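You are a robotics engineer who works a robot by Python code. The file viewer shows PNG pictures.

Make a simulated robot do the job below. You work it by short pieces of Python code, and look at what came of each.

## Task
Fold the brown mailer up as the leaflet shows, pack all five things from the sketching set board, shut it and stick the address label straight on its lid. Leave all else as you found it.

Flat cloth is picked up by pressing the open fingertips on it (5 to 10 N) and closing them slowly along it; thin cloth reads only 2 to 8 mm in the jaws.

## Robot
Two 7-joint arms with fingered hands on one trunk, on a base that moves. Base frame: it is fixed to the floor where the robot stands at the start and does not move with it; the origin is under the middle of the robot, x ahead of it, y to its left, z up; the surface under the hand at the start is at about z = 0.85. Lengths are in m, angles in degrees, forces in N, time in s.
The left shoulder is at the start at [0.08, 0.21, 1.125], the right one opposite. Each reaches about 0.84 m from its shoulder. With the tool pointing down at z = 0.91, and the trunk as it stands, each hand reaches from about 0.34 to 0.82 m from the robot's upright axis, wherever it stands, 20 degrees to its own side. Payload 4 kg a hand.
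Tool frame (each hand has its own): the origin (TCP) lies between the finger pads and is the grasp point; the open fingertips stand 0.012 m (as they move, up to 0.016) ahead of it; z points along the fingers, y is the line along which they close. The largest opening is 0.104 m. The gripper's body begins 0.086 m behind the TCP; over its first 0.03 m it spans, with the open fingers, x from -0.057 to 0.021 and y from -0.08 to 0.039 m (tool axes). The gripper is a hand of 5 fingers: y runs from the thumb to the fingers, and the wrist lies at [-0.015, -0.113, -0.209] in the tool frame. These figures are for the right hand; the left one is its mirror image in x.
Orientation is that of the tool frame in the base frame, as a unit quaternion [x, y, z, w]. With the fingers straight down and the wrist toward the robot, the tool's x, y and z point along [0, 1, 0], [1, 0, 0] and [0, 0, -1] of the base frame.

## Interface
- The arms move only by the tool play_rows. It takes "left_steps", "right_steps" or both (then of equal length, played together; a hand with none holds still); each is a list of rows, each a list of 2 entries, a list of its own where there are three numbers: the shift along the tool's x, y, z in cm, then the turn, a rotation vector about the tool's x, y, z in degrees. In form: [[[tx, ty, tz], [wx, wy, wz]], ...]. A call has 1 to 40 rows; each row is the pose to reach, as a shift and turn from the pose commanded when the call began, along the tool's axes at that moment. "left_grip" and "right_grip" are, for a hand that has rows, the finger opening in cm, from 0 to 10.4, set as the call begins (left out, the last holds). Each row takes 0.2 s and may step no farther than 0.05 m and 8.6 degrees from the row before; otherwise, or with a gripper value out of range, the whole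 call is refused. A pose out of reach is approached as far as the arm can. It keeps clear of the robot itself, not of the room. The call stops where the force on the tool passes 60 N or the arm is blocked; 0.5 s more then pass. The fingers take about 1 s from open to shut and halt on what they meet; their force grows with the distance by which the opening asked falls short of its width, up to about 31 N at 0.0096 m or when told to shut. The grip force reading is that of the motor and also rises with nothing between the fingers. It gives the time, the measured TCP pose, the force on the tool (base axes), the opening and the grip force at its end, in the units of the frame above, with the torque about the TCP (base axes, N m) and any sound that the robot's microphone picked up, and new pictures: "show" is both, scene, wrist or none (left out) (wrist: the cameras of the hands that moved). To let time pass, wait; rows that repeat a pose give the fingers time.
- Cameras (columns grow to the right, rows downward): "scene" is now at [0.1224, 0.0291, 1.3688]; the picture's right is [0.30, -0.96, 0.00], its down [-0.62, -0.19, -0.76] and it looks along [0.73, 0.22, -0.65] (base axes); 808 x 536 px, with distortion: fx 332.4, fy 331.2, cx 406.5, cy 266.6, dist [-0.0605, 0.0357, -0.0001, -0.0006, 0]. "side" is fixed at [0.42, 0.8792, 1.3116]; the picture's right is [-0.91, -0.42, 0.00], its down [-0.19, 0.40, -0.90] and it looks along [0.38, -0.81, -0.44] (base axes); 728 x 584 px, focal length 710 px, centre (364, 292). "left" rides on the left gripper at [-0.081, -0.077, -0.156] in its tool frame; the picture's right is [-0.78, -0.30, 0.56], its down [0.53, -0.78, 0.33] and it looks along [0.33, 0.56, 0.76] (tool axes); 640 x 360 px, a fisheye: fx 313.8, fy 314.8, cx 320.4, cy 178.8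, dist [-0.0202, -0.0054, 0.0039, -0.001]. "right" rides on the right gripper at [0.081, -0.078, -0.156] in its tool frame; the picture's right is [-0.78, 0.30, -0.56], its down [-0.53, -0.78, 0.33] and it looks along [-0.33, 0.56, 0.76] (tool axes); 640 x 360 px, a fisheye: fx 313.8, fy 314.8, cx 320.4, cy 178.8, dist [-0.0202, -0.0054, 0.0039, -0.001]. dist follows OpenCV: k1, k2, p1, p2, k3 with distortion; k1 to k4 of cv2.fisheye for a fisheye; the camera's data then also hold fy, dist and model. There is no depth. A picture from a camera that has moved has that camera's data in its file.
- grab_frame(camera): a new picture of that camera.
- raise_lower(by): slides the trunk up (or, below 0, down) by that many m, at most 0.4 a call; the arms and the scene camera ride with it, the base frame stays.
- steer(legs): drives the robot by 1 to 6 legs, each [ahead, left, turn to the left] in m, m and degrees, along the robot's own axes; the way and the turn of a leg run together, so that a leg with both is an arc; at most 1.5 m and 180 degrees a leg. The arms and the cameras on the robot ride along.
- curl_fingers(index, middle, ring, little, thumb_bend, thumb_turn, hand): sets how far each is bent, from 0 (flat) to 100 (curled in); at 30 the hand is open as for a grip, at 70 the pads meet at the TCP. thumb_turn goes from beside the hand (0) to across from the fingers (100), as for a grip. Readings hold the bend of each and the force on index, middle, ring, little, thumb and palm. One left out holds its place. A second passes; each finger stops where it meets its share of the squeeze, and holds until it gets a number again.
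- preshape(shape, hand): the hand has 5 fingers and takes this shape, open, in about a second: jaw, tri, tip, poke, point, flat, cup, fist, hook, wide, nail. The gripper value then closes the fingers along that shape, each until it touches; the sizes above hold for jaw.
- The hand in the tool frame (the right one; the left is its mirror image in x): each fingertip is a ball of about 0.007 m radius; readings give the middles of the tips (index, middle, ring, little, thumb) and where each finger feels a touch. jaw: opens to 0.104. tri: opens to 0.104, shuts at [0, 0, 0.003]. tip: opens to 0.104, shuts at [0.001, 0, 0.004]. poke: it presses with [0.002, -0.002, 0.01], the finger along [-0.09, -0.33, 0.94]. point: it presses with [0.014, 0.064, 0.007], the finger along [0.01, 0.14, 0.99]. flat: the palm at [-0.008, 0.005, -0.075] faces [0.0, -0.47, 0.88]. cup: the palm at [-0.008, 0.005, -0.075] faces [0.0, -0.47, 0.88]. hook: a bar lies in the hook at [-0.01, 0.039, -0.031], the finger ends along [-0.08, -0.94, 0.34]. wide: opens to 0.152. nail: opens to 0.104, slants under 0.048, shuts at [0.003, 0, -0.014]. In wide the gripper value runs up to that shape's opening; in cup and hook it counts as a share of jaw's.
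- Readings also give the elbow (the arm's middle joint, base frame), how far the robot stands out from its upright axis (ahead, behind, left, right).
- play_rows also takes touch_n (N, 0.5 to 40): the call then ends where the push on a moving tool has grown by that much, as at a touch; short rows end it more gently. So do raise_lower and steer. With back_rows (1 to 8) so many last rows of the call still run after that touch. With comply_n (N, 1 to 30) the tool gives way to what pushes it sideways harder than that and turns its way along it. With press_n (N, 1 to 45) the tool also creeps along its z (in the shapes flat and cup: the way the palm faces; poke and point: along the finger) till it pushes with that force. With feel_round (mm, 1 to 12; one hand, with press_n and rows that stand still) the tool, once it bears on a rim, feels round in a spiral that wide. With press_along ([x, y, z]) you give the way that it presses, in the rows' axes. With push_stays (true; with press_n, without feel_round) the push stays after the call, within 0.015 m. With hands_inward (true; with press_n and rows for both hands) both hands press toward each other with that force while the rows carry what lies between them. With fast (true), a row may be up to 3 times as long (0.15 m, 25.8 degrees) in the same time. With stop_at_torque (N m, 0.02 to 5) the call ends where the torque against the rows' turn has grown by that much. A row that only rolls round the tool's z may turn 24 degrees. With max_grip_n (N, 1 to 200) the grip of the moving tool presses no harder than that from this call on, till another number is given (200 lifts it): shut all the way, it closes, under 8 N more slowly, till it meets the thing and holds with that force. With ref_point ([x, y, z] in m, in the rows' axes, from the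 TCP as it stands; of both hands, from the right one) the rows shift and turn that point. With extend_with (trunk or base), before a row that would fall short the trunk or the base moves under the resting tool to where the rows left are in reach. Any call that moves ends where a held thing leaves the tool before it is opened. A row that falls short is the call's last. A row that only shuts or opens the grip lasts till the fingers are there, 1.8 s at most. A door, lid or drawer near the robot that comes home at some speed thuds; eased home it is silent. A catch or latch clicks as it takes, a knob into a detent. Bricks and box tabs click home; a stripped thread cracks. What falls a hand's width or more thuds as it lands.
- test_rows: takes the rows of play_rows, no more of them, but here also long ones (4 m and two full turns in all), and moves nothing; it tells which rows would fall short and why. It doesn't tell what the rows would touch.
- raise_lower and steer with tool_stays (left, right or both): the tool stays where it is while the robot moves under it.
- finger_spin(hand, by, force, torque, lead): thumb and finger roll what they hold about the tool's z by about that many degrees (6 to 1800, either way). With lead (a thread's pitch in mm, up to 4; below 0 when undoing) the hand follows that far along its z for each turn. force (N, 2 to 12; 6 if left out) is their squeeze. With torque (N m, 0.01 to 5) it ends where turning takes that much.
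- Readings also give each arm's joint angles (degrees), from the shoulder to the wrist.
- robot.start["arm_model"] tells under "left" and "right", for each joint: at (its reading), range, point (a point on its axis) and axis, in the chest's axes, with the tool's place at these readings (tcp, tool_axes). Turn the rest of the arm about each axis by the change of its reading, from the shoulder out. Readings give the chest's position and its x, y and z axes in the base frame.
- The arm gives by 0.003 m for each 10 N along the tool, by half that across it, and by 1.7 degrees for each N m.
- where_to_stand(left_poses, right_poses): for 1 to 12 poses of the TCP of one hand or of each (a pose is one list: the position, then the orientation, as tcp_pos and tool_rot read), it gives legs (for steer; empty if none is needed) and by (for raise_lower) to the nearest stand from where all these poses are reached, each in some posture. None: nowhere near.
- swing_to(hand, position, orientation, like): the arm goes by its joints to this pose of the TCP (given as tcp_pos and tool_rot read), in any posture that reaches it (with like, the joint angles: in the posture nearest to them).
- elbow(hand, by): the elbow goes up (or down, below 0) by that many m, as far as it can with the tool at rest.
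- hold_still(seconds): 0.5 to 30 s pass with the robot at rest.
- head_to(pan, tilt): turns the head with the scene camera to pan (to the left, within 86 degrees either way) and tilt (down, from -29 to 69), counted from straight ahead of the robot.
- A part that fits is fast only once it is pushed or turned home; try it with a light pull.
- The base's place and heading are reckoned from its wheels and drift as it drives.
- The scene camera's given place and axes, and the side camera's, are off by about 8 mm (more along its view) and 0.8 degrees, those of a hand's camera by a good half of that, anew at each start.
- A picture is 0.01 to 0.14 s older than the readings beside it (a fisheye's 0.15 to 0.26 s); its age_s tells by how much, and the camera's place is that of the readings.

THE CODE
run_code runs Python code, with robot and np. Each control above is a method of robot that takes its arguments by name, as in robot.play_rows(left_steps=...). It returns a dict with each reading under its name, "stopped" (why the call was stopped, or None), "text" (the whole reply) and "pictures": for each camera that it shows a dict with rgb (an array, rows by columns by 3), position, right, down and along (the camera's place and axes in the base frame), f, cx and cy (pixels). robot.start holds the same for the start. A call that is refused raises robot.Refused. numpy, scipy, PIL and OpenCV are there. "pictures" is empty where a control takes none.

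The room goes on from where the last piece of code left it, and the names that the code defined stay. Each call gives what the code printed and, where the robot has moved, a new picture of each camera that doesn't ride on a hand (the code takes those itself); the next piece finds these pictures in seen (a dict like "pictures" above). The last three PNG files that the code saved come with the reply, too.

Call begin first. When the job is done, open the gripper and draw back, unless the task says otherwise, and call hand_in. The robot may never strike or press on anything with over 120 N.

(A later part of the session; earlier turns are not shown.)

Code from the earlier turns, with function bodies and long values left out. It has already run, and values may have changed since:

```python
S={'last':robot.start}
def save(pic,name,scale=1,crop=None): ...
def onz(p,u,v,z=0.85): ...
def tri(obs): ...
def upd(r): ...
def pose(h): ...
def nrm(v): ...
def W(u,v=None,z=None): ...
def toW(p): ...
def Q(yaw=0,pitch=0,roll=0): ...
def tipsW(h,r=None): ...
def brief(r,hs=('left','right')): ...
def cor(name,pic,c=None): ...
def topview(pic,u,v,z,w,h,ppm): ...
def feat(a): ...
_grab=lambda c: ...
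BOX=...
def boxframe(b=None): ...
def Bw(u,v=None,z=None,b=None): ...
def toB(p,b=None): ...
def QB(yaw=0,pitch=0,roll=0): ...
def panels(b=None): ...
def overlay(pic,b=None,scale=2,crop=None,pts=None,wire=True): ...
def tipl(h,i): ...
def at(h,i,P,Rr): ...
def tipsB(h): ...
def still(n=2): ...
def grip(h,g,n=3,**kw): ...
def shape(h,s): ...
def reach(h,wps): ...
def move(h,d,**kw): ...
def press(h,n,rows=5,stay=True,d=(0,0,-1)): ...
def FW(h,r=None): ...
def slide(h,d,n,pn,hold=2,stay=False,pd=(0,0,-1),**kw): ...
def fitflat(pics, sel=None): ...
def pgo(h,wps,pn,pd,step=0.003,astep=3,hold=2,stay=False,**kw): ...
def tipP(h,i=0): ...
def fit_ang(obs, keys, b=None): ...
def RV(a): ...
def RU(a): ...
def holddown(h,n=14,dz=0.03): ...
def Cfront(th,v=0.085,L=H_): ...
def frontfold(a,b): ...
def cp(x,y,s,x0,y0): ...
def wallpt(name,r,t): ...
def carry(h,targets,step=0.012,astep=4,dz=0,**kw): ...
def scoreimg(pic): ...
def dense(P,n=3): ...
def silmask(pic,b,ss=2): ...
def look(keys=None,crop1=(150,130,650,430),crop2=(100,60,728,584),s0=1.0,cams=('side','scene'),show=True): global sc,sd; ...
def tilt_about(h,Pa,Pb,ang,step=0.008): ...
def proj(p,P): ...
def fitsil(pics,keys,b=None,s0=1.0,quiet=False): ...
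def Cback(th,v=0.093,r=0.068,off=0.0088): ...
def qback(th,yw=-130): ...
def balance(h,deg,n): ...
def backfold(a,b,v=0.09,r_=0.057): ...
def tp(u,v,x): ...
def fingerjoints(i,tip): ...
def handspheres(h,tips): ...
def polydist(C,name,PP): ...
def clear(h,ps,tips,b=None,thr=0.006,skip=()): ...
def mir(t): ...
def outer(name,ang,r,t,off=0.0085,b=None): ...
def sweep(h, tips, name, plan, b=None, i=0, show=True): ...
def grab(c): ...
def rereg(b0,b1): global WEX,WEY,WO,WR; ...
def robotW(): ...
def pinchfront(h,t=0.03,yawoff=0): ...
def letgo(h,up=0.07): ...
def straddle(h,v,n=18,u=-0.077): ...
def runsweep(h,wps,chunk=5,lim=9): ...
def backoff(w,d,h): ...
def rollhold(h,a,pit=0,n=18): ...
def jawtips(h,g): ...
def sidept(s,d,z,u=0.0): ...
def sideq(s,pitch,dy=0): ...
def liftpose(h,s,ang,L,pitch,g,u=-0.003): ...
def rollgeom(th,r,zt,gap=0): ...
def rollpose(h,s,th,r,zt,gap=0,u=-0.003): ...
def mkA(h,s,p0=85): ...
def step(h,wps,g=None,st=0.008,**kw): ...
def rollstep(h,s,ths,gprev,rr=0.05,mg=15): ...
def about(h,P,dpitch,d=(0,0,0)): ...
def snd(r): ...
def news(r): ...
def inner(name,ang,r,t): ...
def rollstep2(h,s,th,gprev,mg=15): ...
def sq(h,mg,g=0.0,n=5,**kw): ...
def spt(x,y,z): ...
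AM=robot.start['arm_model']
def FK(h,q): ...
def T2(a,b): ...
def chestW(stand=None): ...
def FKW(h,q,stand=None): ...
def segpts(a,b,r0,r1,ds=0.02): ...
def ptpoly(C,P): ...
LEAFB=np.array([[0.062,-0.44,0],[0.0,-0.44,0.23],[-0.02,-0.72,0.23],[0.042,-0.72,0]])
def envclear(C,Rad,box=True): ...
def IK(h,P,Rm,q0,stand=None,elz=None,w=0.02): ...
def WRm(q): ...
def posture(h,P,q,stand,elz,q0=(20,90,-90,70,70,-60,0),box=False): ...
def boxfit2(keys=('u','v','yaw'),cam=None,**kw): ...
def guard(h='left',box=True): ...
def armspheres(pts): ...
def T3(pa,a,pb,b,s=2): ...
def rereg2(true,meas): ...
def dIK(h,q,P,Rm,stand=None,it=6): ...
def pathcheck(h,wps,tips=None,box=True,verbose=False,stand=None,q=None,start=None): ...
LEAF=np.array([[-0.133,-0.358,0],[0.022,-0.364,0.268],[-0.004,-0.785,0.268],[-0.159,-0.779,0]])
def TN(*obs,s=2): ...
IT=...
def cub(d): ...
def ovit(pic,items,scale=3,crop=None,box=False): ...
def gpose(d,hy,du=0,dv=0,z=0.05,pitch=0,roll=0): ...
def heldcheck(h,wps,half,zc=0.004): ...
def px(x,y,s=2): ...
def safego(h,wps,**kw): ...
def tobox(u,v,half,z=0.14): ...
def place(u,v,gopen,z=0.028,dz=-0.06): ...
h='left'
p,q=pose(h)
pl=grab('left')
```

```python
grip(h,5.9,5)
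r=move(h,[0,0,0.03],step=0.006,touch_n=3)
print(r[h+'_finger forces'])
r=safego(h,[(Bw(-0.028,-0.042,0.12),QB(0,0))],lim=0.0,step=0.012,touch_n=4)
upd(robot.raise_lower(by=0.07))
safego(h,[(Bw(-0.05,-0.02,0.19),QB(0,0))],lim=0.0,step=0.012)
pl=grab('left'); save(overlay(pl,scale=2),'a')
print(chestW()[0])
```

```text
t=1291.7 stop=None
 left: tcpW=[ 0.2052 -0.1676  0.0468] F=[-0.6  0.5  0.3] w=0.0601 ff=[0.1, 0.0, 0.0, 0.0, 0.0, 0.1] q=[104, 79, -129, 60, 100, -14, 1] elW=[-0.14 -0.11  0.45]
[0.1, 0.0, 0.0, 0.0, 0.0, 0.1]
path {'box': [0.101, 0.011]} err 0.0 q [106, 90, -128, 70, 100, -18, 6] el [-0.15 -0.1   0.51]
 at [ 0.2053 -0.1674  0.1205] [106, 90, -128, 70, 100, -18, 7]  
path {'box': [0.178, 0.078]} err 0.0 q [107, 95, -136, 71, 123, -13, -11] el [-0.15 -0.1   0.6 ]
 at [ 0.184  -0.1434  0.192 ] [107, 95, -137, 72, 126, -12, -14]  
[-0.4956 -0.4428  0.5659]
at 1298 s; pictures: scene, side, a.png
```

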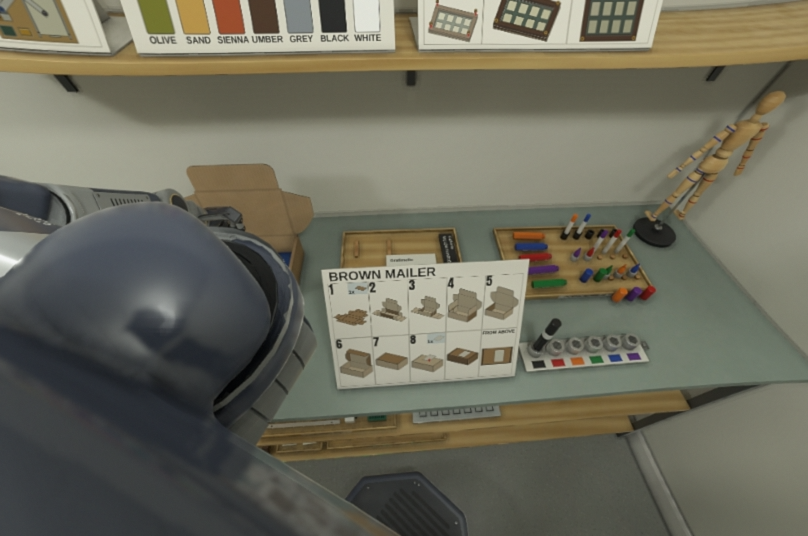

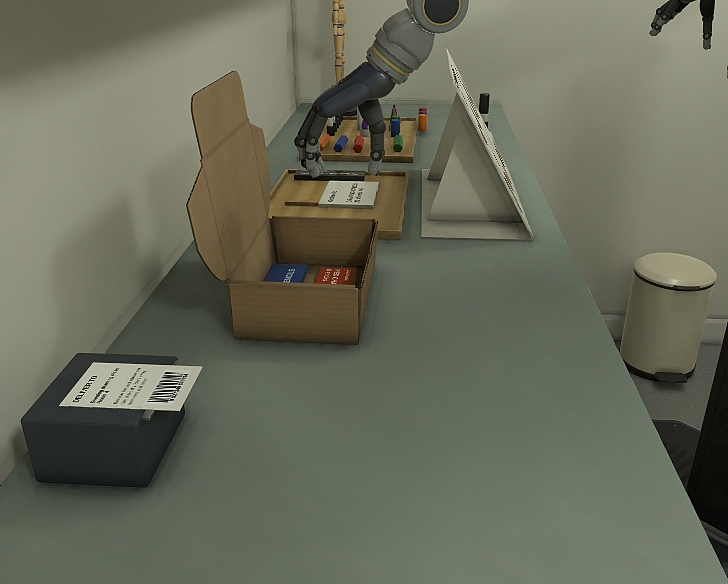

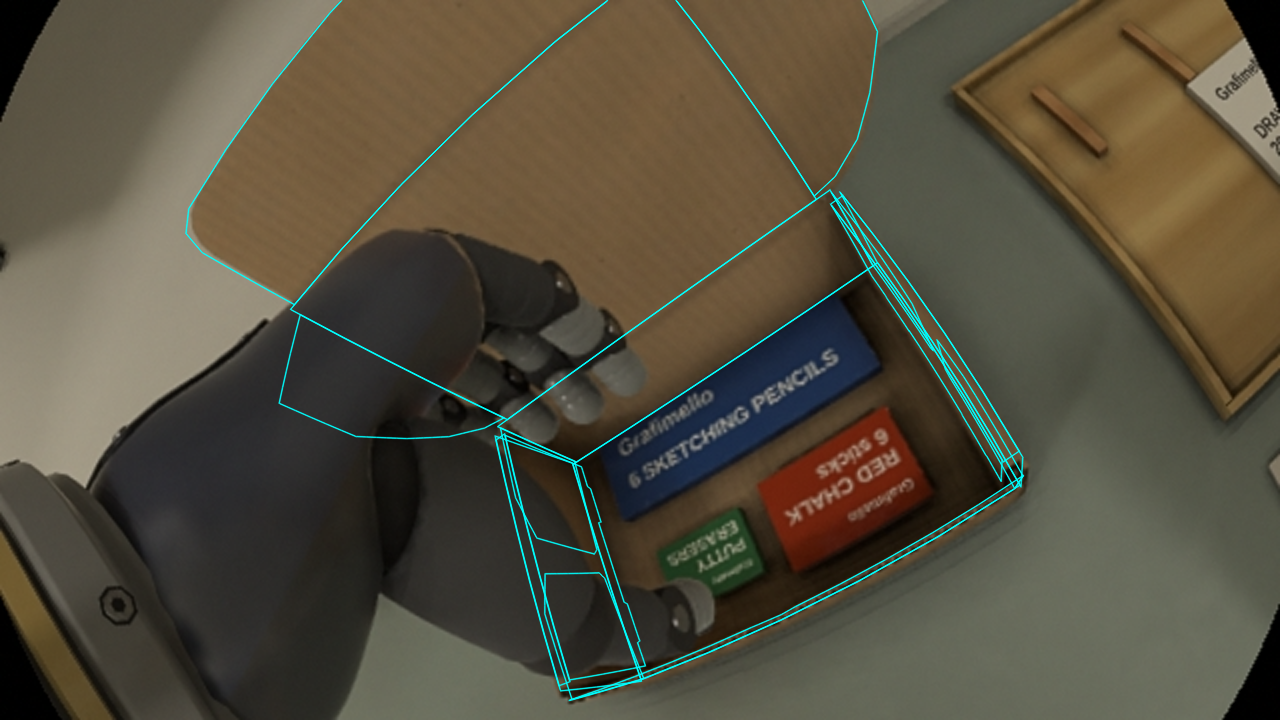

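```python
BOX['u']-=0.002
safego(h,[(W(0.2,-0.3,0.17),Q(-4,0)),(W(0.25,-0.45,0.12),Q(-4,0))],lim=0.015)
robot.hold_still(seconds=0.5)
pA=grab('left'); save(pA,'a',scale=2)
safego(h,[(W(0.30,-0.56,0.08),Q(-4,0))],lim=0.015)
upd(robot.hold_still(seconds=0.5))
pB=grab('left'); save(pB,'b',scale=2)
ps=grab('side'); save(ps,'c',scale=5,crop=(260,150,440,250))
```

```text
path {'leaf': [0.075, 0.078], 'box': [0.147, 0.043]} err 0.0011 q [69, 75, -121, 62, 46, -35, 73] el [-0.02 -0.24  0.5 ]
 at [ 0.2515 -0.4478  0.1219] [70, 74, -118, 63, 44, -36, 72]  
path {'leaf': [0.078, 0.093], 'box': [0.153, 0.098]} err 0.0 q [40, 65, -109, 23, 62, -31, 56] el [-0.02 -0.38  0.44]
 at [ 0.3003 -0.5621  0.0784] [41, 65, -108, 25, 59, -32, 58]
at 1305 s; pictures: scene, side, a.png, b.png, c.png
```

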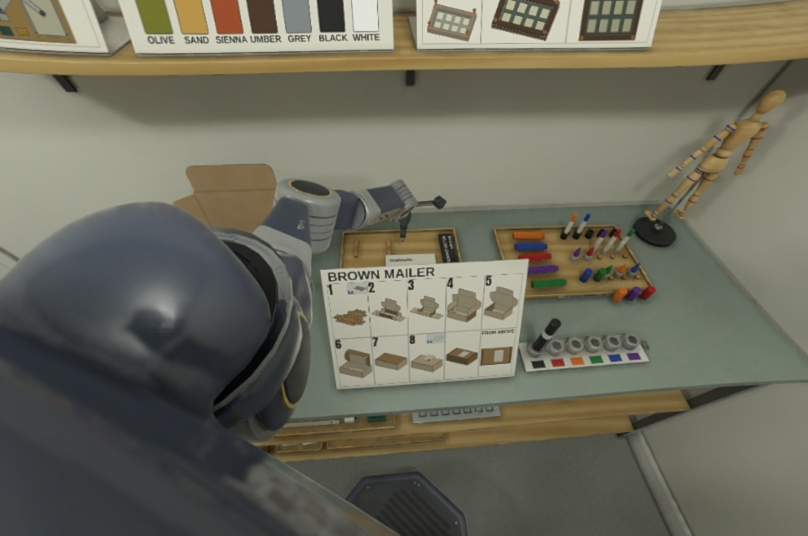

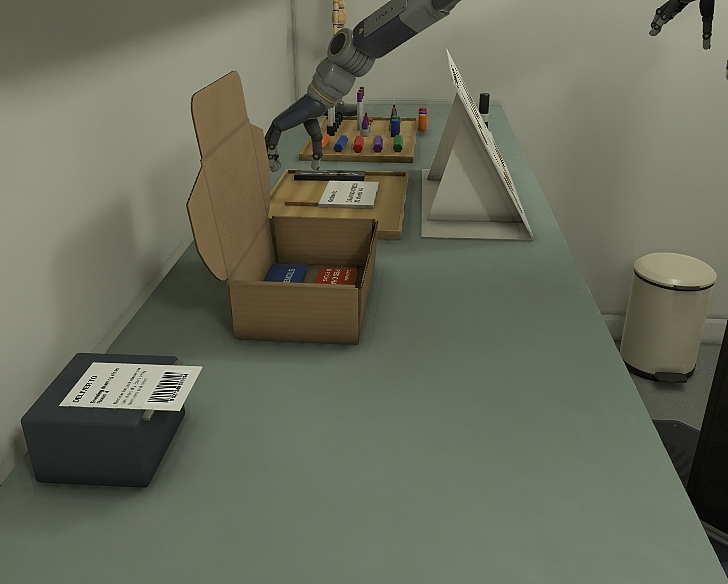

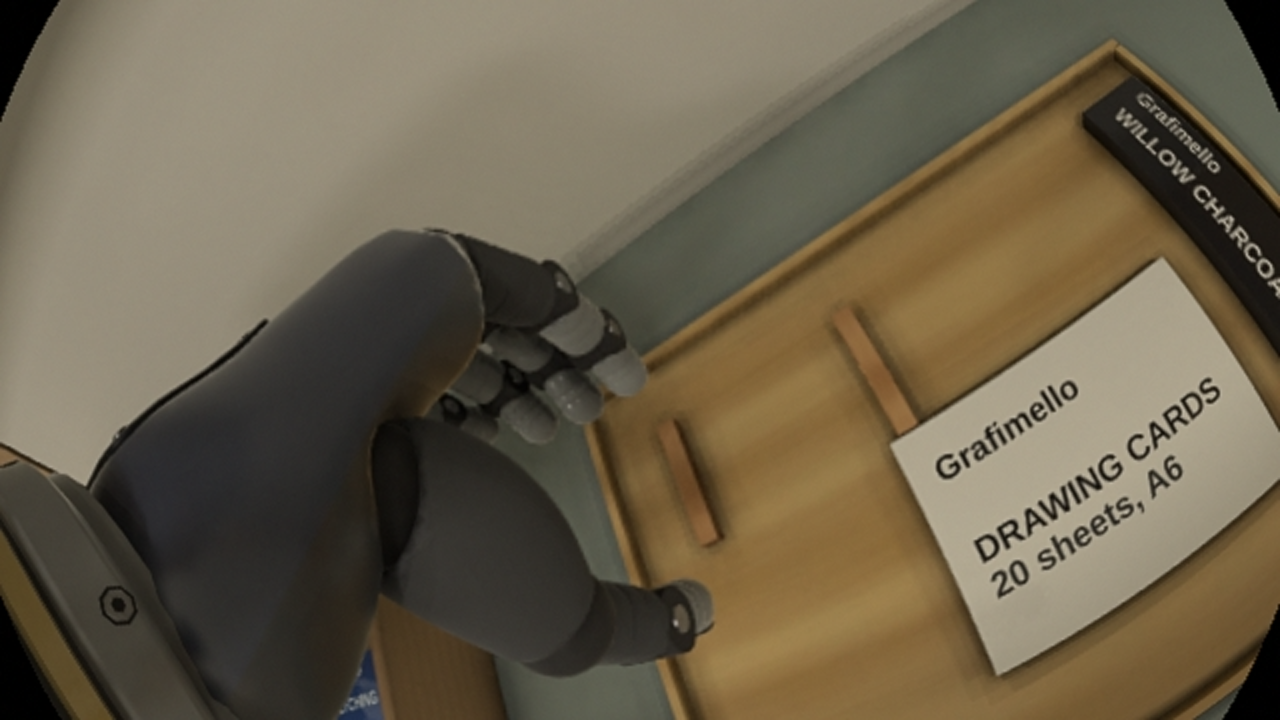

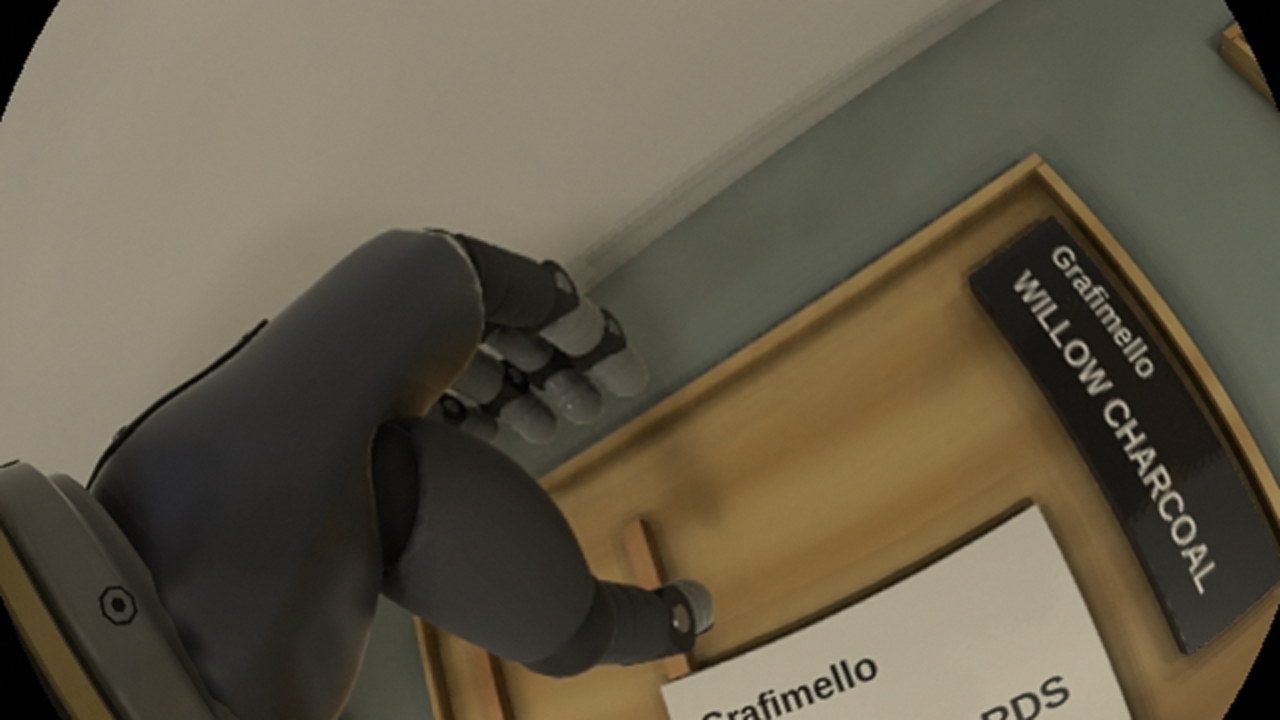

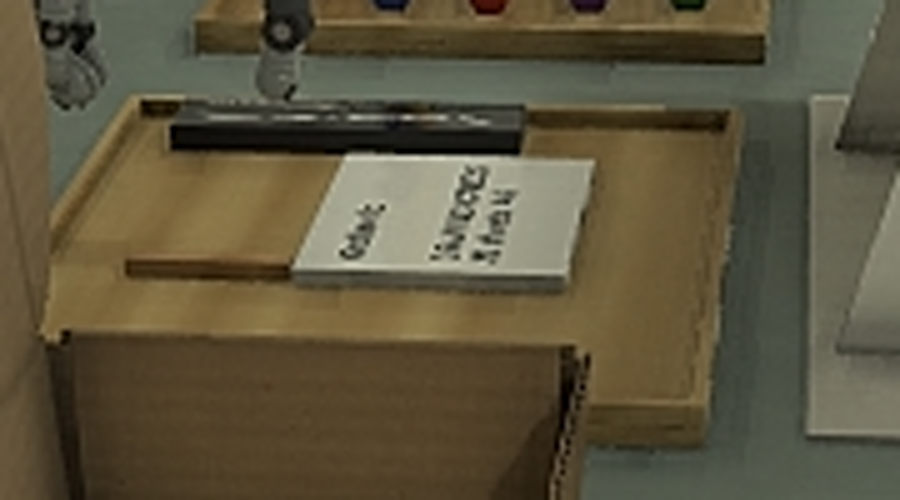

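```python
def T2(a,b,c=None):
    obs=[(pA,a[0]/2,a[1]/2),(pB,b[0]/2,b[1]/2)]
    if c is not None: obs.append((ps,260+c[0]/5,150+c[1]/5))
    try:
        X,res=tri(obs)
    except Exception as e:
        X,res=tri(*obs)
    return np.round(toW(X),4),np.round(res,4)
print('card BL',T2((891,443),(661,686)))
print('card BR',T2((1163,258),(1036,504)))
print('strip back',T2((843,306),(634,522)))
print('black BL top',T2((1083,110),(968,275)))
print('black BR top',T2((1131,78),(1052,217)))
print('board BR',T2((1114,42),(1037,156)))
for nm,uv in dict(BL=(891,443),BR=(1163,258),FL=(998,674)).items():
    print(nm,[np.round(toW(onz(pA,uv[0]/2,uv[1]/2,W(0,0,z)[2])),4) for z in (0.016,0.02)])
for nm,uv in dict(BL=(968,275),BR=(1052,217),FL=(1187,654)).items():
    print('black',nm,[np.round(toW(onz(pB,uv[0]/2,uv[1]/2,W(0,0,z)[2])),4) for z in (0.02,0.024)])
```

```text
card BL (array([ 0.2521, -0.5104,  0.0177]), array([0.0002, 0.0002]))
card BR (array([ 0.2402, -0.6556,  0.0168]), array([0.0009, 0.0009]))
strip back (array([ 0.3159, -0.5267,  0.019 ]), array([0.0003, 0.0003]))
black BL top (array([ 0.3151, -0.6812,  0.0254]), array([0.0005, 0.0005]))
black BR top (array([ 0.3147, -0.7225,  0.0196]), array([0.0005, 0.0005]))
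board BR (array([ 0.3378, -0.7375,  0.0193]), array([0.0008, 0.0008]))
BL [array([ 0.2525, -0.5103,  0.016 ]), array([ 0.2512, -0.5105,  0.02  ])]
BR [array([ 0.2395, -0.6564,  0.016 ]), array([ 0.2385, -0.6542,  0.02  ])]
FL [array([ 0.1486, -0.5017,  0.016 ]), array([ 0.149, -0.502,  0.02 ])]
black BL [array([ 0.3182, -0.6824,  0.02  ]), array([ 0.3163, -0.6814,  0.024 ])]
black BR [array([ 0.3151, -0.7222,  0.02  ]), array([ 0.3133, -0.7205,  0.024 ])]
black FL [array([ 0.1698, -0.6735,  0.02  ]), array([ 0.1708, -0.6728,  0.024 ])]
at 1305 s; pictures: none, as the robot has not moved
```

```python
IT['cards']=dict(u=0.1945,v=-0.579,yaw=-4.8,a=0.105,b=0.148,z0=0.009,z1=0.017)
safego(h,[(W(0.27,-0.54,0.11),Q(-4,0))],lim=0.015)
upd(robot.preshape(shape='wide',hand='left'))
WT={}
for g in (15.2,13.0,12.0,11.0,10.2):
    grip(h,g,5); WT[g]=np.array(S['last'][h+'_fingertips']); print(g,S['last'][h+'_grip_width'],WT[g].tolist())
```

```text
path {'leaf': [0.082, 0.106]} err 0.0 q [53, 70, -114, 48, 49, -38, 71] el [-0.01 -0.32  0.47]
 at [ 0.2693 -0.5389  0.111 ] [54, 71, -115, 49, 49, -38, 72]  
15.2 0.1517 [[-0.0067, 0.0833, -0.0141], [0.0109, 0.0826, -0.0134], [0.0281, 0.083, -0.0169], [0.0464, 0.0783, -0.0379], [0.0009, -0.0842, -0.0145]]
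13.0 0.1293 [[-0.006, 0.0722, -0.0049], [0.0114, 0.0721, -0.0035], [0.0281, 0.0711, -0.0066], [0.0429, 0.0691, -0.0274], [-0.0001, -0.0725, -0.0059]]
12.0 0.1205 [[-0.0059, 0.0667, -0.0007], [0.0108, 0.0672, -0.0007], [0.0276, 0.067, -0.0035], [0.0428, 0.0647, -0.0242], [-0.0002, -0.0668, -0.0032]]
11.0 0.1072 [[-0.0061, 0.0616, 0.0007], [0.0106, 0.0623, 0.0037], [0.0277, 0.0628, -0.0014], [0.0431, 0.0609, -0.0213], [-0.0004, -0.0622, 0.0]]
10.2 0.0986 [[-0.0059, 0.0562, 0.0035], [0.0107, 0.058, 0.0044], [0.0263, 0.0593, 0.0005], [0.0433, 0.056, -0.0188], [-0.0001, -0.0577, 0.0019]]
at 1315 s; pictures: scene, side
```

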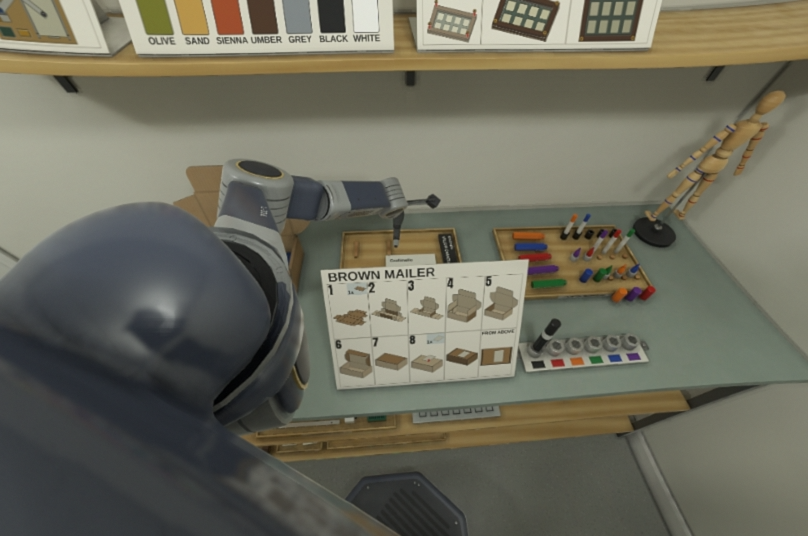

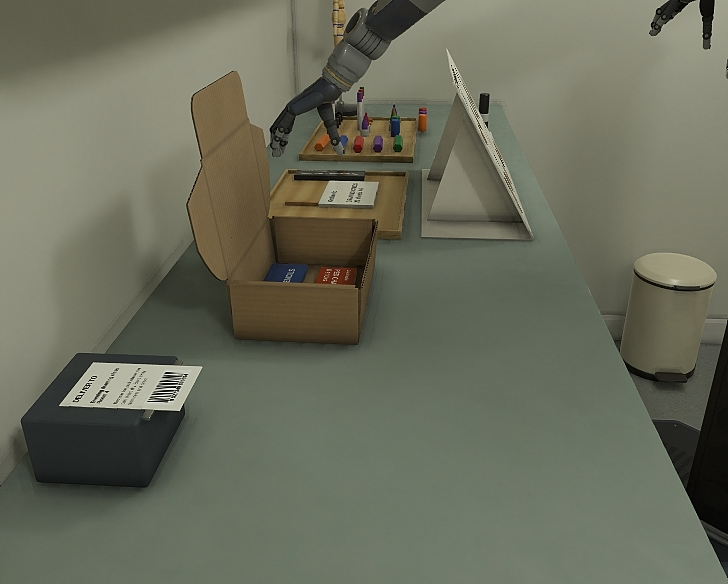

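```python
print(robotW(), chestW()[0])
print(LEAF, LEAFB)
```

```text
[ -0.4959  -0.4459 -47.4209] [-0.4952 -0.4454  0.5657]
[[-0.133 -0.358  0.   ]
 [ 0.022 -0.364  0.268]
 [-0.004 -0.785  0.268]
 [-0.159 -0.779  0.   ]] [[ 0.062 -0.44   0.   ]
 [ 0.    -0.44   0.23 ]
 [-0.02  -0.72   0.23 ]
 [ 0.042 -0.72   0.   ]]
at 1315 s; pictures: none, as the robot has not moved
```

```python
Pg,Qg=gpose(IT['cards'],0,0,0,0.015,1.2,0)
q0=S['last'][h+'_joint angles']
rw=robotW()
for zs in (0.45,0.5,0.55,0.6):
    for elz in (0.40,0.45,0.5,0.55):
        j,e,pts,d=posture(h,toW(Pg),Qg,(rw[0],rw[1],rw[2],zs),elz,q0=q0)
        print(zs,elz,np.round(j).astype(int),round(e,3),np.round(pts[3],2),{k:round(v,3) for k,v in d.items() if v<0.08})
print(AM[h]['range'])
```

```text
0.45 0.4 [  52   78 -125   68   41  -46   96] 0.0 [ 0.   -0.32  0.4 ] {'leaf': np.float64(-0.003)}
0.45 0.45 [  43   87 -141   68   50  -37  109] 0.0 [ 0.01 -0.37  0.45] {'leaf': np.float64(0.006)}
0.45 0.5 [  40   89 -147   68   52  -34  113] 0.001 [ 0.01 -0.39  0.46] {'leaf': np.float64(0.007)}
0.45 0.55 [  40   89 -147   68   52  -34  113] 0.003 [ 0.01 -0.39  0.46] {'leaf': np.float64(0.007)}
0.5 0.4 [  51   68 -121   60   34  -44   94] 0.0 [-0.01 -0.33  0.4 ] {'leaf': np.float64(-0.007)}
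0.5 0.45 [  43   77 -139   60   44  -36  108] 0.0 [ 0.01 -0.37  0.45] {'leaf': np.float64(0.005)}
0.5 0.5 [  39   80 -147   60   48  -33  114] 0.001 [ 0.01 -0.4   0.47] {'leaf': np.float64(0.007)}
0.5 0.55 [  39   80 -147   60   48  -33  114] 0.003 [ 0.01 -0.4   0.47] {'leaf': np.float64(0.007)}
0.55 0.4 [  49   58 -114   49   27  -40   90] 0.0 [-0.03 -0.34  0.4 ] {'leaf': np.float64(-0.013)}
0.55 0.45 [  41   68 -136   49   40  -34  106] 0.0 [-0.01 -0.38  0.45] {'leaf': np.float64(0.002)}
0.55 0.5 [  36   71 -147   49   45  -30  114] 0.001 [-0.   -0.41  0.47] {'leaf': np.float64(0.005)}
0.55 0.55 [  36   71 -147   49   45  -30  114] 0.003 [-0.   -0.41  0.47] {'leaf': np.float64(0.005)}
0.6 0.4 [ 43  47 -98  34  17 -34  83] 0.0 [-0.07 -0.36  0.4 ] {'leaf': np.float64(-0.023)}
0.6 0.45 [  37   57 -130   34   37  -29  102] 0.0 [-0.03 -0.39  0.45] {'leaf': np.float64(-0.004)}
0.6 0.5 [  32   61 -147   34   48  -25  111] 0.001 [-0.03 -0.42  0.47] {'leaf': np.float64(0.0)}
0.6 0.55 [  32   61 -147   34   48  -25  111] 0.003 [-0.03 -0.42  0.47] {'leaf': np.float64(0.0)}
[[-107.0, 107.0], [-66.0, 124.0], [-147.0, 147.0], [2.0, 147.0], [-164.0, 164.0], [-115.0, 115.0], [-172.0, 172.0]]
at 1315 s; pictures: none, as the robot has not moved
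```

```python
for hy in (-90,-45,-35):
  Pg,Qg=gpose(IT['cards'],hy,0,0,0.003 if hy==-90 else 0.015,0,0)
  for zs in (0.42,0.46,0.5):
    for elz in (0.38,0.44,0.5):
        j,e,pts,d=posture(h,toW(Pg),Qg,(rw[0],rw[1],rw[2],zs),elz,q0=q0)
        print(hy,zs,elz,np.round(j).astype(int),round(e,3),np.round(pts[3],2),{k:round(float(v),3) for k,v in d.items() if v<0.08})
print('over box')
for z,zs in ((0.13,0.52),(0.02,0.46)):
    for elz in (0.38,0.44,0.5):
        j,e,pts,d=posture(h,toW(Bw(0,0,z)),QB(-90,0),(rw[0],rw[1],rw[2],zs),elz,q0=q0,box=True)
        print(z,zs,elz,np.round(j).astype(int),round(e,3),np.round(pts[3],2),{k:round(float(v),3) for k,v in d.items() if v<0.08})
print(clear(h,(Bw(-0.005,0,0.012),QB(-90,0)),WT[15.2],BOX,0.02))
print(clear(h,(Bw(0,0,0.025),QB(0,0)),WT[11.0],BOX,0.02))
grip(h,15.2,5)
ps=grab('side'); save(ps,'c',scale=6,crop=(250,60,390,180))
```

```text
-90 0.42 0.38 [  50   79 -131   35  164  -52  -93] 0.0 [ 0.01 -0.33  0.38] {'leaf': 0.032}
-90 0.42 0.44 [  50   79 -131   35  164  -52  -93] 0.002 [ 0.01 -0.33  0.38] {'leaf': 0.032}
-90 0.42 0.5 [  50   79 -131   35  164  -52  -93] 0.004 [ 0.01 -0.33  0.38] {'leaf': 0.032}
-90 0.46 0.38 [  47   72 -129   26  -17   54   83] 0.0 [-0.   -0.35  0.38] {'leaf': 0.032}
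-90 0.46 0.44 [  43   75 -147   26    6   53   78] 0.002 [ 0.   -0.37  0.4 ] {'leaf': 0.044}
-90 0.46 0.5 [  43   75 -147   26    6   53   78] 0.004 [ 0.   -0.37  0.4 ] {'leaf': 0.044}
-90 0.5 0.38 [  40   64 -129   10  -11   59   78] 0.0 [-0.02 -0.38  0.38] {'leaf': 0.026}
-90 0.5 0.44 [  39   65 -147   10    8   58   76] 0.004 [-0.01 -0.39  0.39] {'leaf': 0.032}
-90 0.5 0.5 [  39   65 -147   10    8   58   76] 0.009 [-0.01 -0.39  0.39] {'leaf': 0.032}
-45 0.42 0.38 [  63   80 -120   66   89  -22    6] 0.0 [-0.01 -0.27  0.38] {'leaf': 0.009}
-45 0.42 0.44 [  54   91 -140   66  124   -9   -8] 0.0 [ 0.01 -0.32  0.44] {'leaf': 0.032}
-45 0.42 0.5 [  50   93 -147   66  155   -6  -33] 0.002 [ 0.01 -0.34  0.45] {'leaf': 0.037}
-45 0.46 0.38 [  62   73 -117   60   86  -22    2] 0.0 [-0.01 -0.27  0.38] {'leaf': 0.007}
-45 0.46 0.44 [  54   83 -138   60  120   -9   -9] 0.0 [ 0.01 -0.32  0.44] {'leaf': 0.032}
-45 0.46 0.5 [  49   86 -147   60  164   -5  -44] 0.002 [ 0.01 -0.34  0.46] {'leaf': 0.038}
-45 0.5 0.38 [  61   65 -112   53   85  -21   -6] 0.0 [-0.03 -0.28  0.38] {'leaf': 0.003}
-45 0.5 0.44 [  53   75 -136   53  123   -9  -18] 0.0 [ 0.   -0.32  0.44] {'leaf': 0.031}
-45 0.5 0.5 [  49   78 -145   53  164   -6  -49] 0.002 [ 0.01 -0.34  0.46] {'leaf': 0.037}
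-35 0.42 0.38 [  62   80 -120   69   67  -25   36] 0.0 [-0.01 -0.27  0.38] {'leaf': 0.004}
-35 0.42 0.44 [  53   91 -139   69   72  -12   51] 0.0 [ 0.01 -0.32  0.44] {'leaf': 0.025}
-35 0.42 0.5 [  49   94 -147   69   70   -7   61] 0.001 [ 0.01 -0.34  0.46] {'leaf': 0.029}
-35 0.46 0.38 [  62   73 -117   63   63  -24   33] 0.0 [-0.01 -0.27  0.38] {'leaf': 0.002}
-35 0.46 0.44 [  53   83 -137   63   67  -12   52] 0.0 [ 0.01 -0.32  0.44] {'leaf': 0.025}
-35 0.46 0.5 [  48   87 -147   63   59   -6   70] 0.001 [ 0.01 -0.35  0.46] {'leaf': 0.03}
-35 0.5 0.38 [  60   65 -113   56   60  -23   27] 0.0 [-0.03 -0.28  0.38] {'leaf': -0.002}
-35 0.5 0.44 [  53   76 -135   56   65  -11   48] 0.0 [ 0.   -0.32  0.44] {'leaf': 0.024}
-35 0.5 0.5 [  47   80 -147   56   51   -5   75] 0.001 [ 0.01 -0.35  0.47] {'leaf': 0.03}
over box
0.13 0.52 0.38 [  80   73   -7    2 -144   92   51] 3.658 [-0.05 -0.21  0.42] {}
0.13 0.52 0.44 [ 81  75 -94   2 -58  90  51] 3.658 [-0.06 -0.19  0.44] {}
0.13 0.52 0.5 [  80   75 -147    2   -4   90   50] 3.658 [-0.05 -0.19  0.46] {}
0.02 0.46 0.38 [  80   71 -142    2  -10   85   48] 4.327 [-0.05 -0.19  0.38] {}
0.02 0.46 0.44 [  80   71 -147    2   -4   85   48] 4.327 [-0.05 -0.2   0.38] {}
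0.02 0.46 0.5 [  80   71 -147    2   -4   85   48] 4.327 [-0.05 -0.2   0.38] {}
['base/middle3:17', 'table/middle3:20']
['base/middle3:13', 'front/thumb3:11', 'back/ring3:11', 'table/middle3:16']
at 1317 s; pictures: scene, side, c.png
```

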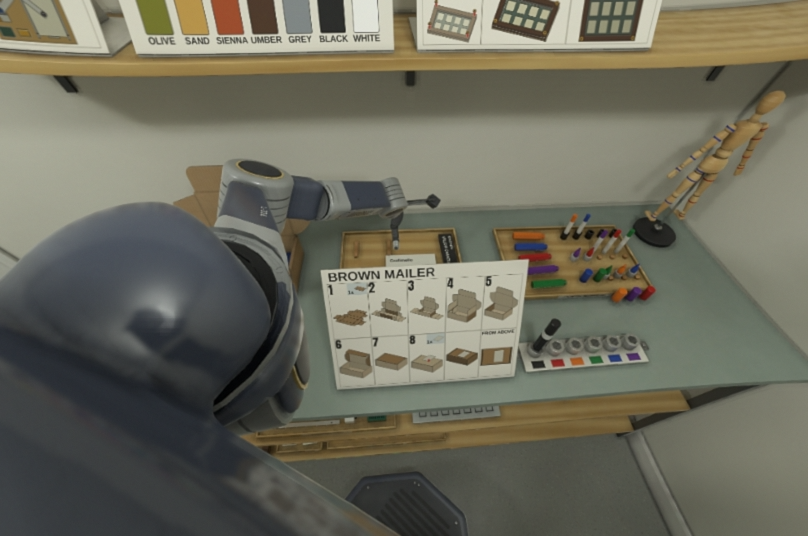

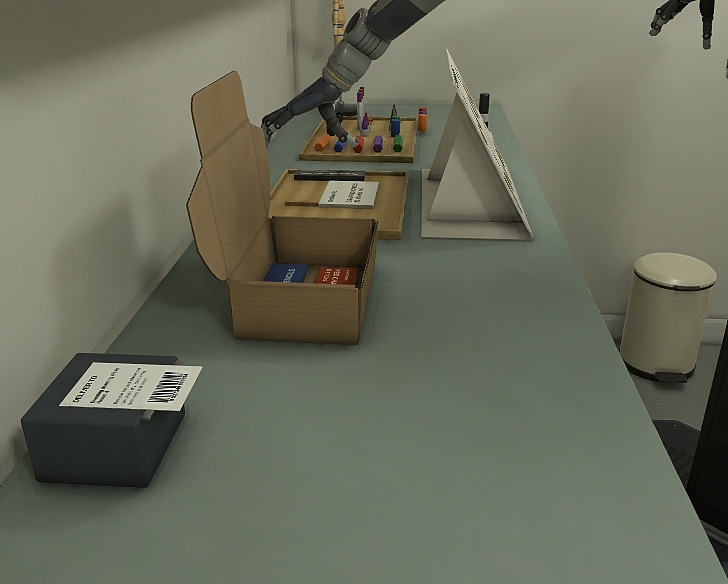

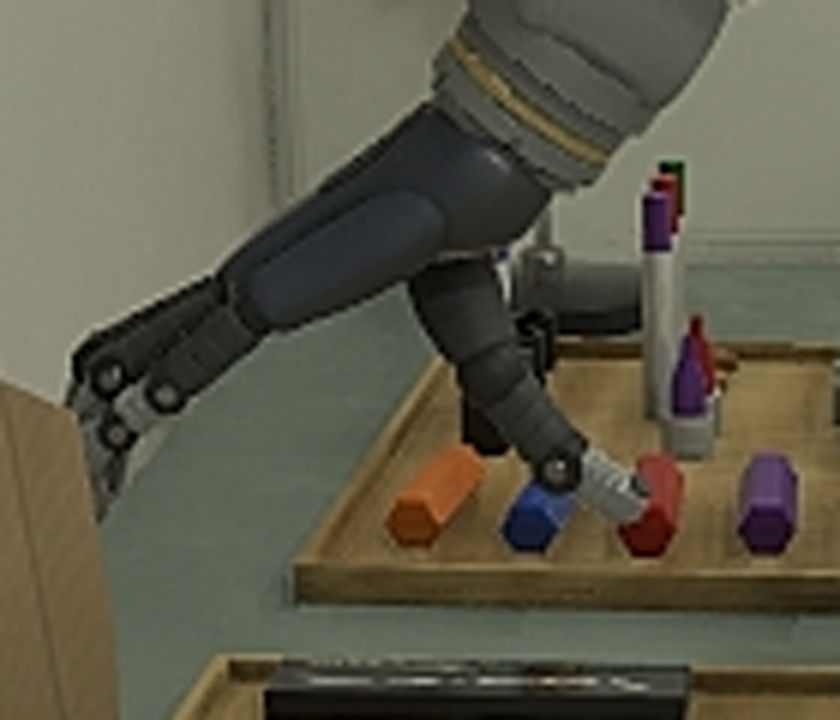

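```python
def oz(p,x,y,z): return toW(onz(p,x/2,y/2,W(0,0,z)[2]))[:2]
s1=np.array([oz(pA,*uv,0.018) for uv in [(834,311),(852,303),(917,425),(898,434)]]); print(s1)
s2=np.array([oz(pA,*uv,0.018) for uv in [(657,424),(675,417),(722,538),(703,546)]]); print(s2)
print('rim inner', oz(pA,1112,58,0.018), oz(pA,598,420,0.018))
def rect(u,v,yaw,a,b):
    c,s=np.cos(np.radians(yaw)),np.sin(np.radians(yaw)); P=np.array([[a,b],[a,-b],[-a,-b],[-a,b]])/2
    return np.array([u,v])+P@np.array([[c,s],[-s,c]])
def sep(A,B):
    best=-9
    for P,Qq in((A,B),(B,A)):
        for i in range(4):
            e=P[(i+1)%4]-P[i]; n=np.array([e[1],-e[0]])/np.linalg.norm(e)
            if n@(P[i]-P.mean(0))<0: n=-n
            best=max(best,((Qq-P[i])@n).min())
    return best
BLK=rect(0.242,-0.6975,-3.3,0.149,0.040)
bc=(np.array([0.098,-0.361])+[0.338,-0.7375])/2
BRD=rect(bc[0],bc[1],-4.2,0.267-0.012,0.357-0.012); print(BRD)
def inside(A,B):
    m=9
    for i in range(4):
        e=B[(i+1)%4]-B[i]; n=np.array([e[1],-e[0]])/np.linalg.norm(e)
        if n@(B[i]-B.mean(0))<0: n=-n
        m=min(m,(-(A-B[i])@n).min())
    return m
def cl(u,v,y):
    A=rect(u,v,y,0.105,0.148); return [sep(A,s1),sep(A,s2),sep(A,BLK),inside(A,BRD)]
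print(np.round(cl(0.1945,-0.579,-4.8),4))
for y in (-10,-15,-20,-25,-30,-35,-40,-45,-50,-60,-70,-80,-90):
    best=None
    for u in np.arange(0.17,0.28,0.0025):
        for v in np.arange(-0.62,-0.55,0.0025):
            c=min(cl(u,v,y))
            if c>0.002 and (best is None or u>best[0]+1e-6 or (abs(u-best[0])<1e-6 and c>best[2])): best=(u,v,c)
    if best: print(y,np.round(best,4),'wrist u',round(best[0]-0.113*np.cos(np.radians(y))-0.015*np.sin(np.radians(y)),3))
    else: print(y,None)
```

```text
[[ 0.3176 -0.522 ]
 [ 0.3153 -0.5308]
 [ 0.2516 -0.5233]
 [ 0.2532 -0.5148]]
[[ 0.3251 -0.4217]
 [ 0.3224 -0.4317]
 [ 0.2581 -0.4271]
 [ 0.2595 -0.4174]]
rim inner [ 0.331  -0.7275] [ 0.3481 -0.3924]
[[ 0.3578 -0.3866]
 [ 0.3325 -0.7306]
 [ 0.0782 -0.7119]
 [ 0.1035 -0.3679]]
[-0.0003  0.0827  0.0202  0.053 ]
-10 [ 0.205  -0.5925  0.0022] wrist u 0.096
-15 [ 0.205  -0.59    0.0021] wrist u 0.1
-20 [ 0.1975 -0.585   0.0025] wrist u 0.096
-25 [ 0.1975 -0.5825  0.0025] wrist u 0.101
-30 [ 0.2    -0.5825  0.0027] wrist u 0.11
-35 [ 0.2   -0.58   0.002] wrist u 0.116
-40 [ 0.2    -0.58    0.0026] wrist u 0.123
-45 [ 0.2025 -0.5825  0.0024] wrist u 0.133
-50 [ 0.2    -0.5825  0.0034] wrist u 0.139
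-60 [ 0.2   -0.59   0.004] wrist u 0.156
-70 [ 0.2025 -0.6025  0.0024] wrist u 0.178
-80 [ 0.255  -0.5975  0.0024] wrist u 0.25
-90 [ 0.2625 -0.5875  0.0027] wrist u 0.278
at 1317 s; pictures: none, as the robot has not moved
```

```python
CP=[]
for y in (-4.8,-10,-15,-20,-25,-30,-35,-40,-45):
    best=None
    for u in np.arange(0.18,0.2,0.001):
        for v in np.arange(-0.59,-0.57,0.001):
            c=min(cl(u,v,y))-0.1*np.hypot(u-0.19,v+0.579)
            if best is None or c>best[2]: best=(u,v,c)
    CP.append((best[0],best[1],y)); print(y,np.round(best,4),np.round(cl(best[0],best[1],y),3))
grip(h,6.0,6); print(S['last'][h+'_fingertips'])
```

```text
-4.8 [ 0.18   -0.57    0.0136] [0.015 0.075 0.028 0.038]
-10 [ 0.18   -0.57    0.0086] [0.01  0.08  0.024 0.031]
-15 [ 0.181  -0.586   0.0036] [0.005 0.099 0.005 0.028]
-20 [ 0.18   -0.582   0.0046] [0.006 0.098 0.006 0.021]
-25 [ 0.18   -0.579   0.0056] [0.007 0.097 0.007 0.016]
-30 [ 0.18   -0.576   0.0064] [0.007 0.094 0.008 0.012]
-35 [ 0.182  -0.575   0.0073] [0.008 0.091 0.008 0.01 ]
-40 [ 0.183  -0.574   0.0077] [0.009 0.087 0.009 0.009]
-45 [ 0.186  -0.575   0.0083] [0.009 0.082 0.009 0.009]
[[-0.0066, 0.037, 0.0047], [0.0112, 0.0375, 0.0041], [0.0265, 0.0383, 0.0], [0.0427, 0.0397, -0.0119], [0.0002, -0.0381, 0.0036]]
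at 1320 s; pictures: scene, side
```

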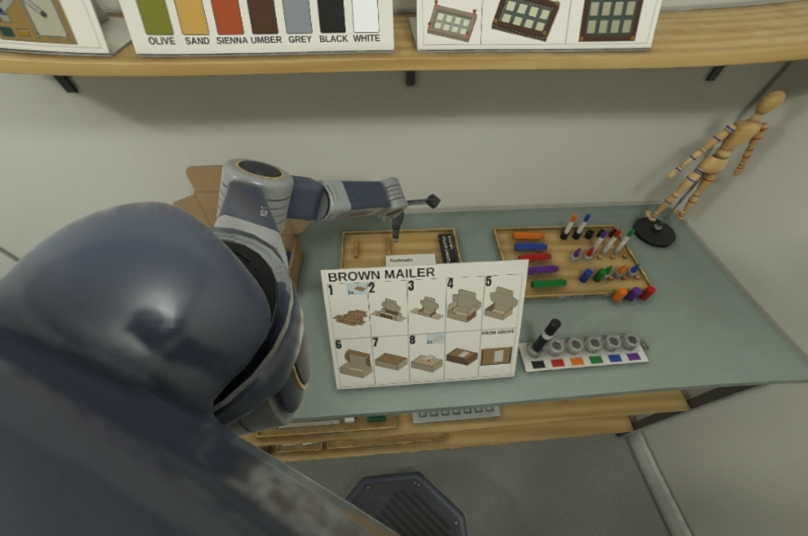

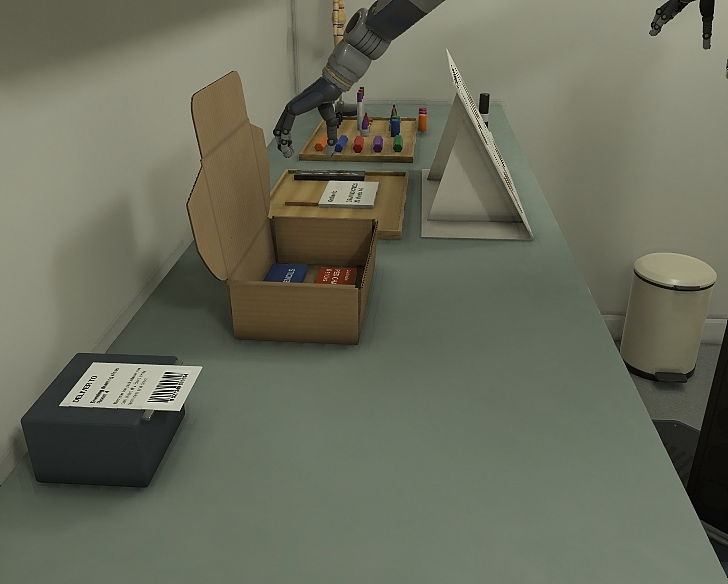

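```python
CP=[(0.1945,-0.579,-4.8),(0.184,-0.579,-8),(0.182,-0.583,-17),(0.182,-0.580,-26),(0.184,-0.577,-36),(0.188,-0.577,-45),(0.193,-0.579,-48)]
for c in CP: print(np.round(cl(*c),3))
def cpose(c,z,hy=-33,du=0.004,dv=-0.004): return gpose(dict(u=c[0],v=c[1],yaw=c[2]),hy,du,dv,z,0.5,0)
safego(h,[(W(0.22,-0.56,0.12),Q(-38,0))],lim=0.02)
upd(robot.raise_lower(by=-0.07)); print(chestW()[0]); brief(S['last'],['left'])
upd(robot.elbow(hand='left',by=0.04)); brief(S['last'],['left']); guard()
wps=[cpose(CP[0],0.04)]+[cpose(c,0.028) for c in CP]
m,qq,e=pathcheck(h,wps,verbose=True)
```

```text
[-0.     0.083  0.02   0.053]
[0.007 0.087 0.017 0.038]
[0.003 0.097 0.007 0.026]
[0.007 0.097 0.005 0.018]
[0.009 0.091 0.006 0.012]
[0.009 0.082 0.007 0.012]
[0.007 0.076 0.006 0.016]
path {'leaf': [0.088, 0.073]} err 0.0 q [61, 75, -122, 59, 74, -20, 27] el [-0.01 -0.28  0.5 ]
 at [ 0.2194 -0.5599  0.1189] [60, 76, -122, 60, 73, -20, 28]  
[-0.4955 -0.4437  0.4946]
t=1323.0 stop=None
 left: tcpW=[ 0.2204 -0.5605  0.0496] F=[ 0.4  0.7 -0.2] w=0.0607 ff=[0.1, 0.0, 0.1, 0.0, 0.1, 0.1] q=[60, 76, -123, 59, 74, -20, 28] elW=[-0.01 -0.28  0.44]
t=1324.1 stop=None
 left: tcpW=[ 0.22   -0.5616  0.0496] F=[ 0.8  0.3 -1. ] w=0.0607 ff=[0.0, 0.0, 0.1, 0.0, 0.1, 0.1] q=[55, 83, -137, 60, 82, -12, 35] elW=[ 0.01 -0.31  0.47]
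[ 0.209 -0.572  0.045] [  53   82 -137   60   72  -12   47] [ 0.01 -0.32  0.47] {'leaf': (np.float64(0.046), np.float64(0.067))}
[ 0.198 -0.583  0.04 ] [  54   80 -133   62   60  -15   55] [ 0.01 -0.31  0.46] {'leaf': (np.float64(0.035), np.float64(0.057))}
[ 0.198 -0.583  0.028] [  53   78 -133   59   60  -14   55] [ 0.   -0.32  0.45] {'leaf': (np.float64(0.029), np.float64(0.055))}
[ 0.187 -0.584  0.028] [  54   79 -135   62   59  -12   53] [ 0.   -0.31  0.45] {'leaf': (np.float64(0.026), np.float64(0.044))}
[ 0.186 -0.586  0.028] [  50   82 -144   60   72   -4   48] [ 0.01 -0.34  0.47] {'leaf': (np.float64(0.034), np.float64(0.042))}
[ 0.185 -0.588  0.028] [  55   78 -133   59   98   -9    7] [ 0.   -0.31  0.44] {'leaf': (np.float64(0.031), np.float64(0.04))}
[ 0.184 -0.587  0.028] [  59   73 -124   57  103  -16  -13] [-0.01 -0.29  0.42] {'leaf': (np.float64(0.025), np.float64(0.04))}
[ 0.184 -0.585  0.028] [  61   70 -117   55  106  -21  -26] [-0.02 -0.28  0.4 ] {'leaf': (np.float64(0.019), np.float64(0.041))}
[ 0.184 -0.584  0.028] [  61   67 -111   53  109  -26  -39] [-0.02 -0.27  0.38] {'leaf': (np.float64(0.014), np.float64(0.044))}
[ 0.185 -0.583  0.028] [  61   65 -107   50  112  -32  -50] [-0.03 -0.28  0.37] {'leaf': (np.float64(0.012), np.float64(0.047))}
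[ 0.186 -0.583  0.028] [  60   64 -103   46  114  -36  -58] [-0.03 -0.28  0.37] {'leaf': (np.float64(0.011), np.float64(0.052))}
[ 0.188 -0.583  0.028] [  59   63 -100   42  116  -41  -66] [-0.03 -0.29  0.36] {'leaf': (np.float64(0.011), np.float64(0.057))}
[ 0.193 -0.585  0.028] [ 56  63 -98  38 118 -44 -71] [-0.03 -0.3   0.36] {'leaf': (np.float64(0.013), np.float64(0.065))}
path {'leaf': [0.011, 0.04]} err 0.0001 q [56, 63, -98, 38, 118, -44, -71] el [-0.03 -0.3   0.36]
at 1324 s; pictures: scene, side
```

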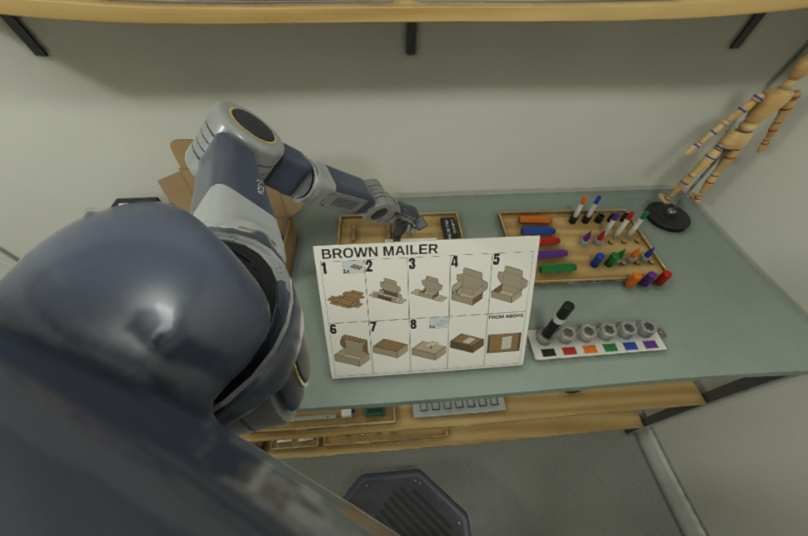

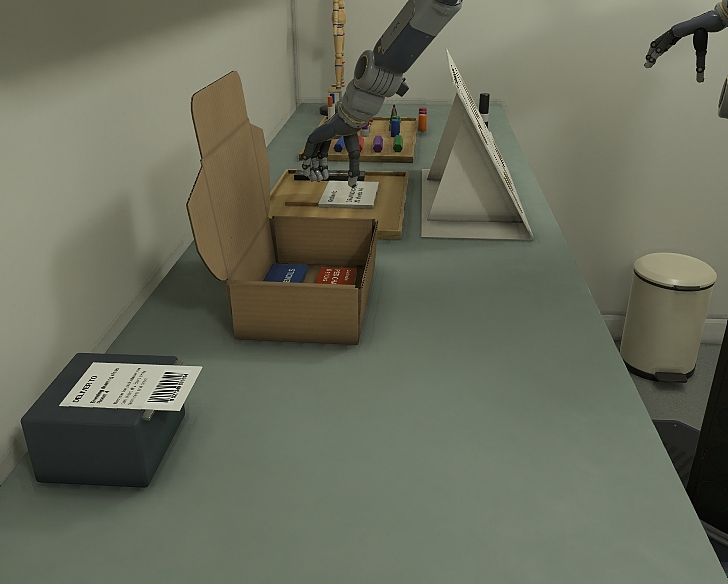

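```python
safego(h,[cpose(CP[0],0.036)],lim=0.02,step=0.01)
r=move(h,[0,0,-0.014],step=0.002,touch_n=1.5); print(tipsW(h),r.get('left_touch')); guard()
pl=grab('left'); save(ovit(pl,[IT['cards']],scale=2),'a')
ps=grab('side'); save(ps,'c',scale=4,crop=(270,20,520,230))
```

```text
path {'leaf': [0.033, 0.057]} err 0.0 q [54, 79, -133, 61, 60, -15, 55] el [ 0.   -0.31  0.45]
 at [ 0.1981 -0.5837  0.0346] [57, 76, -127, 62, 59, -18, 49]  
t=1327.1 stop=stopped in row 6 (left hand): the force on the tool changed by as much as was asked; the commanded pose now lies on the row's line, as far along as the tool got
 left: tcpW=[ 0.1975 -0.5823  0.0284] F=[ 0.1 -0.3 -0.1] w=0.0608 ff=[0.1, 0.0, 0.0, 0.1, 0.4, 0.1] q=[57, 75, -127, 61, 58, -18, 49] elW=[-0.   -0.3   0.43]
[[ 0.2228 -0.6101  0.024 ]
 [ 0.2341 -0.5963  0.0246]
 [ 0.244  -0.5847  0.0287]
 [ 0.255  -0.5727  0.0406]
 [ 0.1675 -0.5588  0.0245]] [None, None, None, None, [-0.0042, -0.0431, 0.0119]]
at 1327 s; pictures: scene, side, a.png, c.png
```

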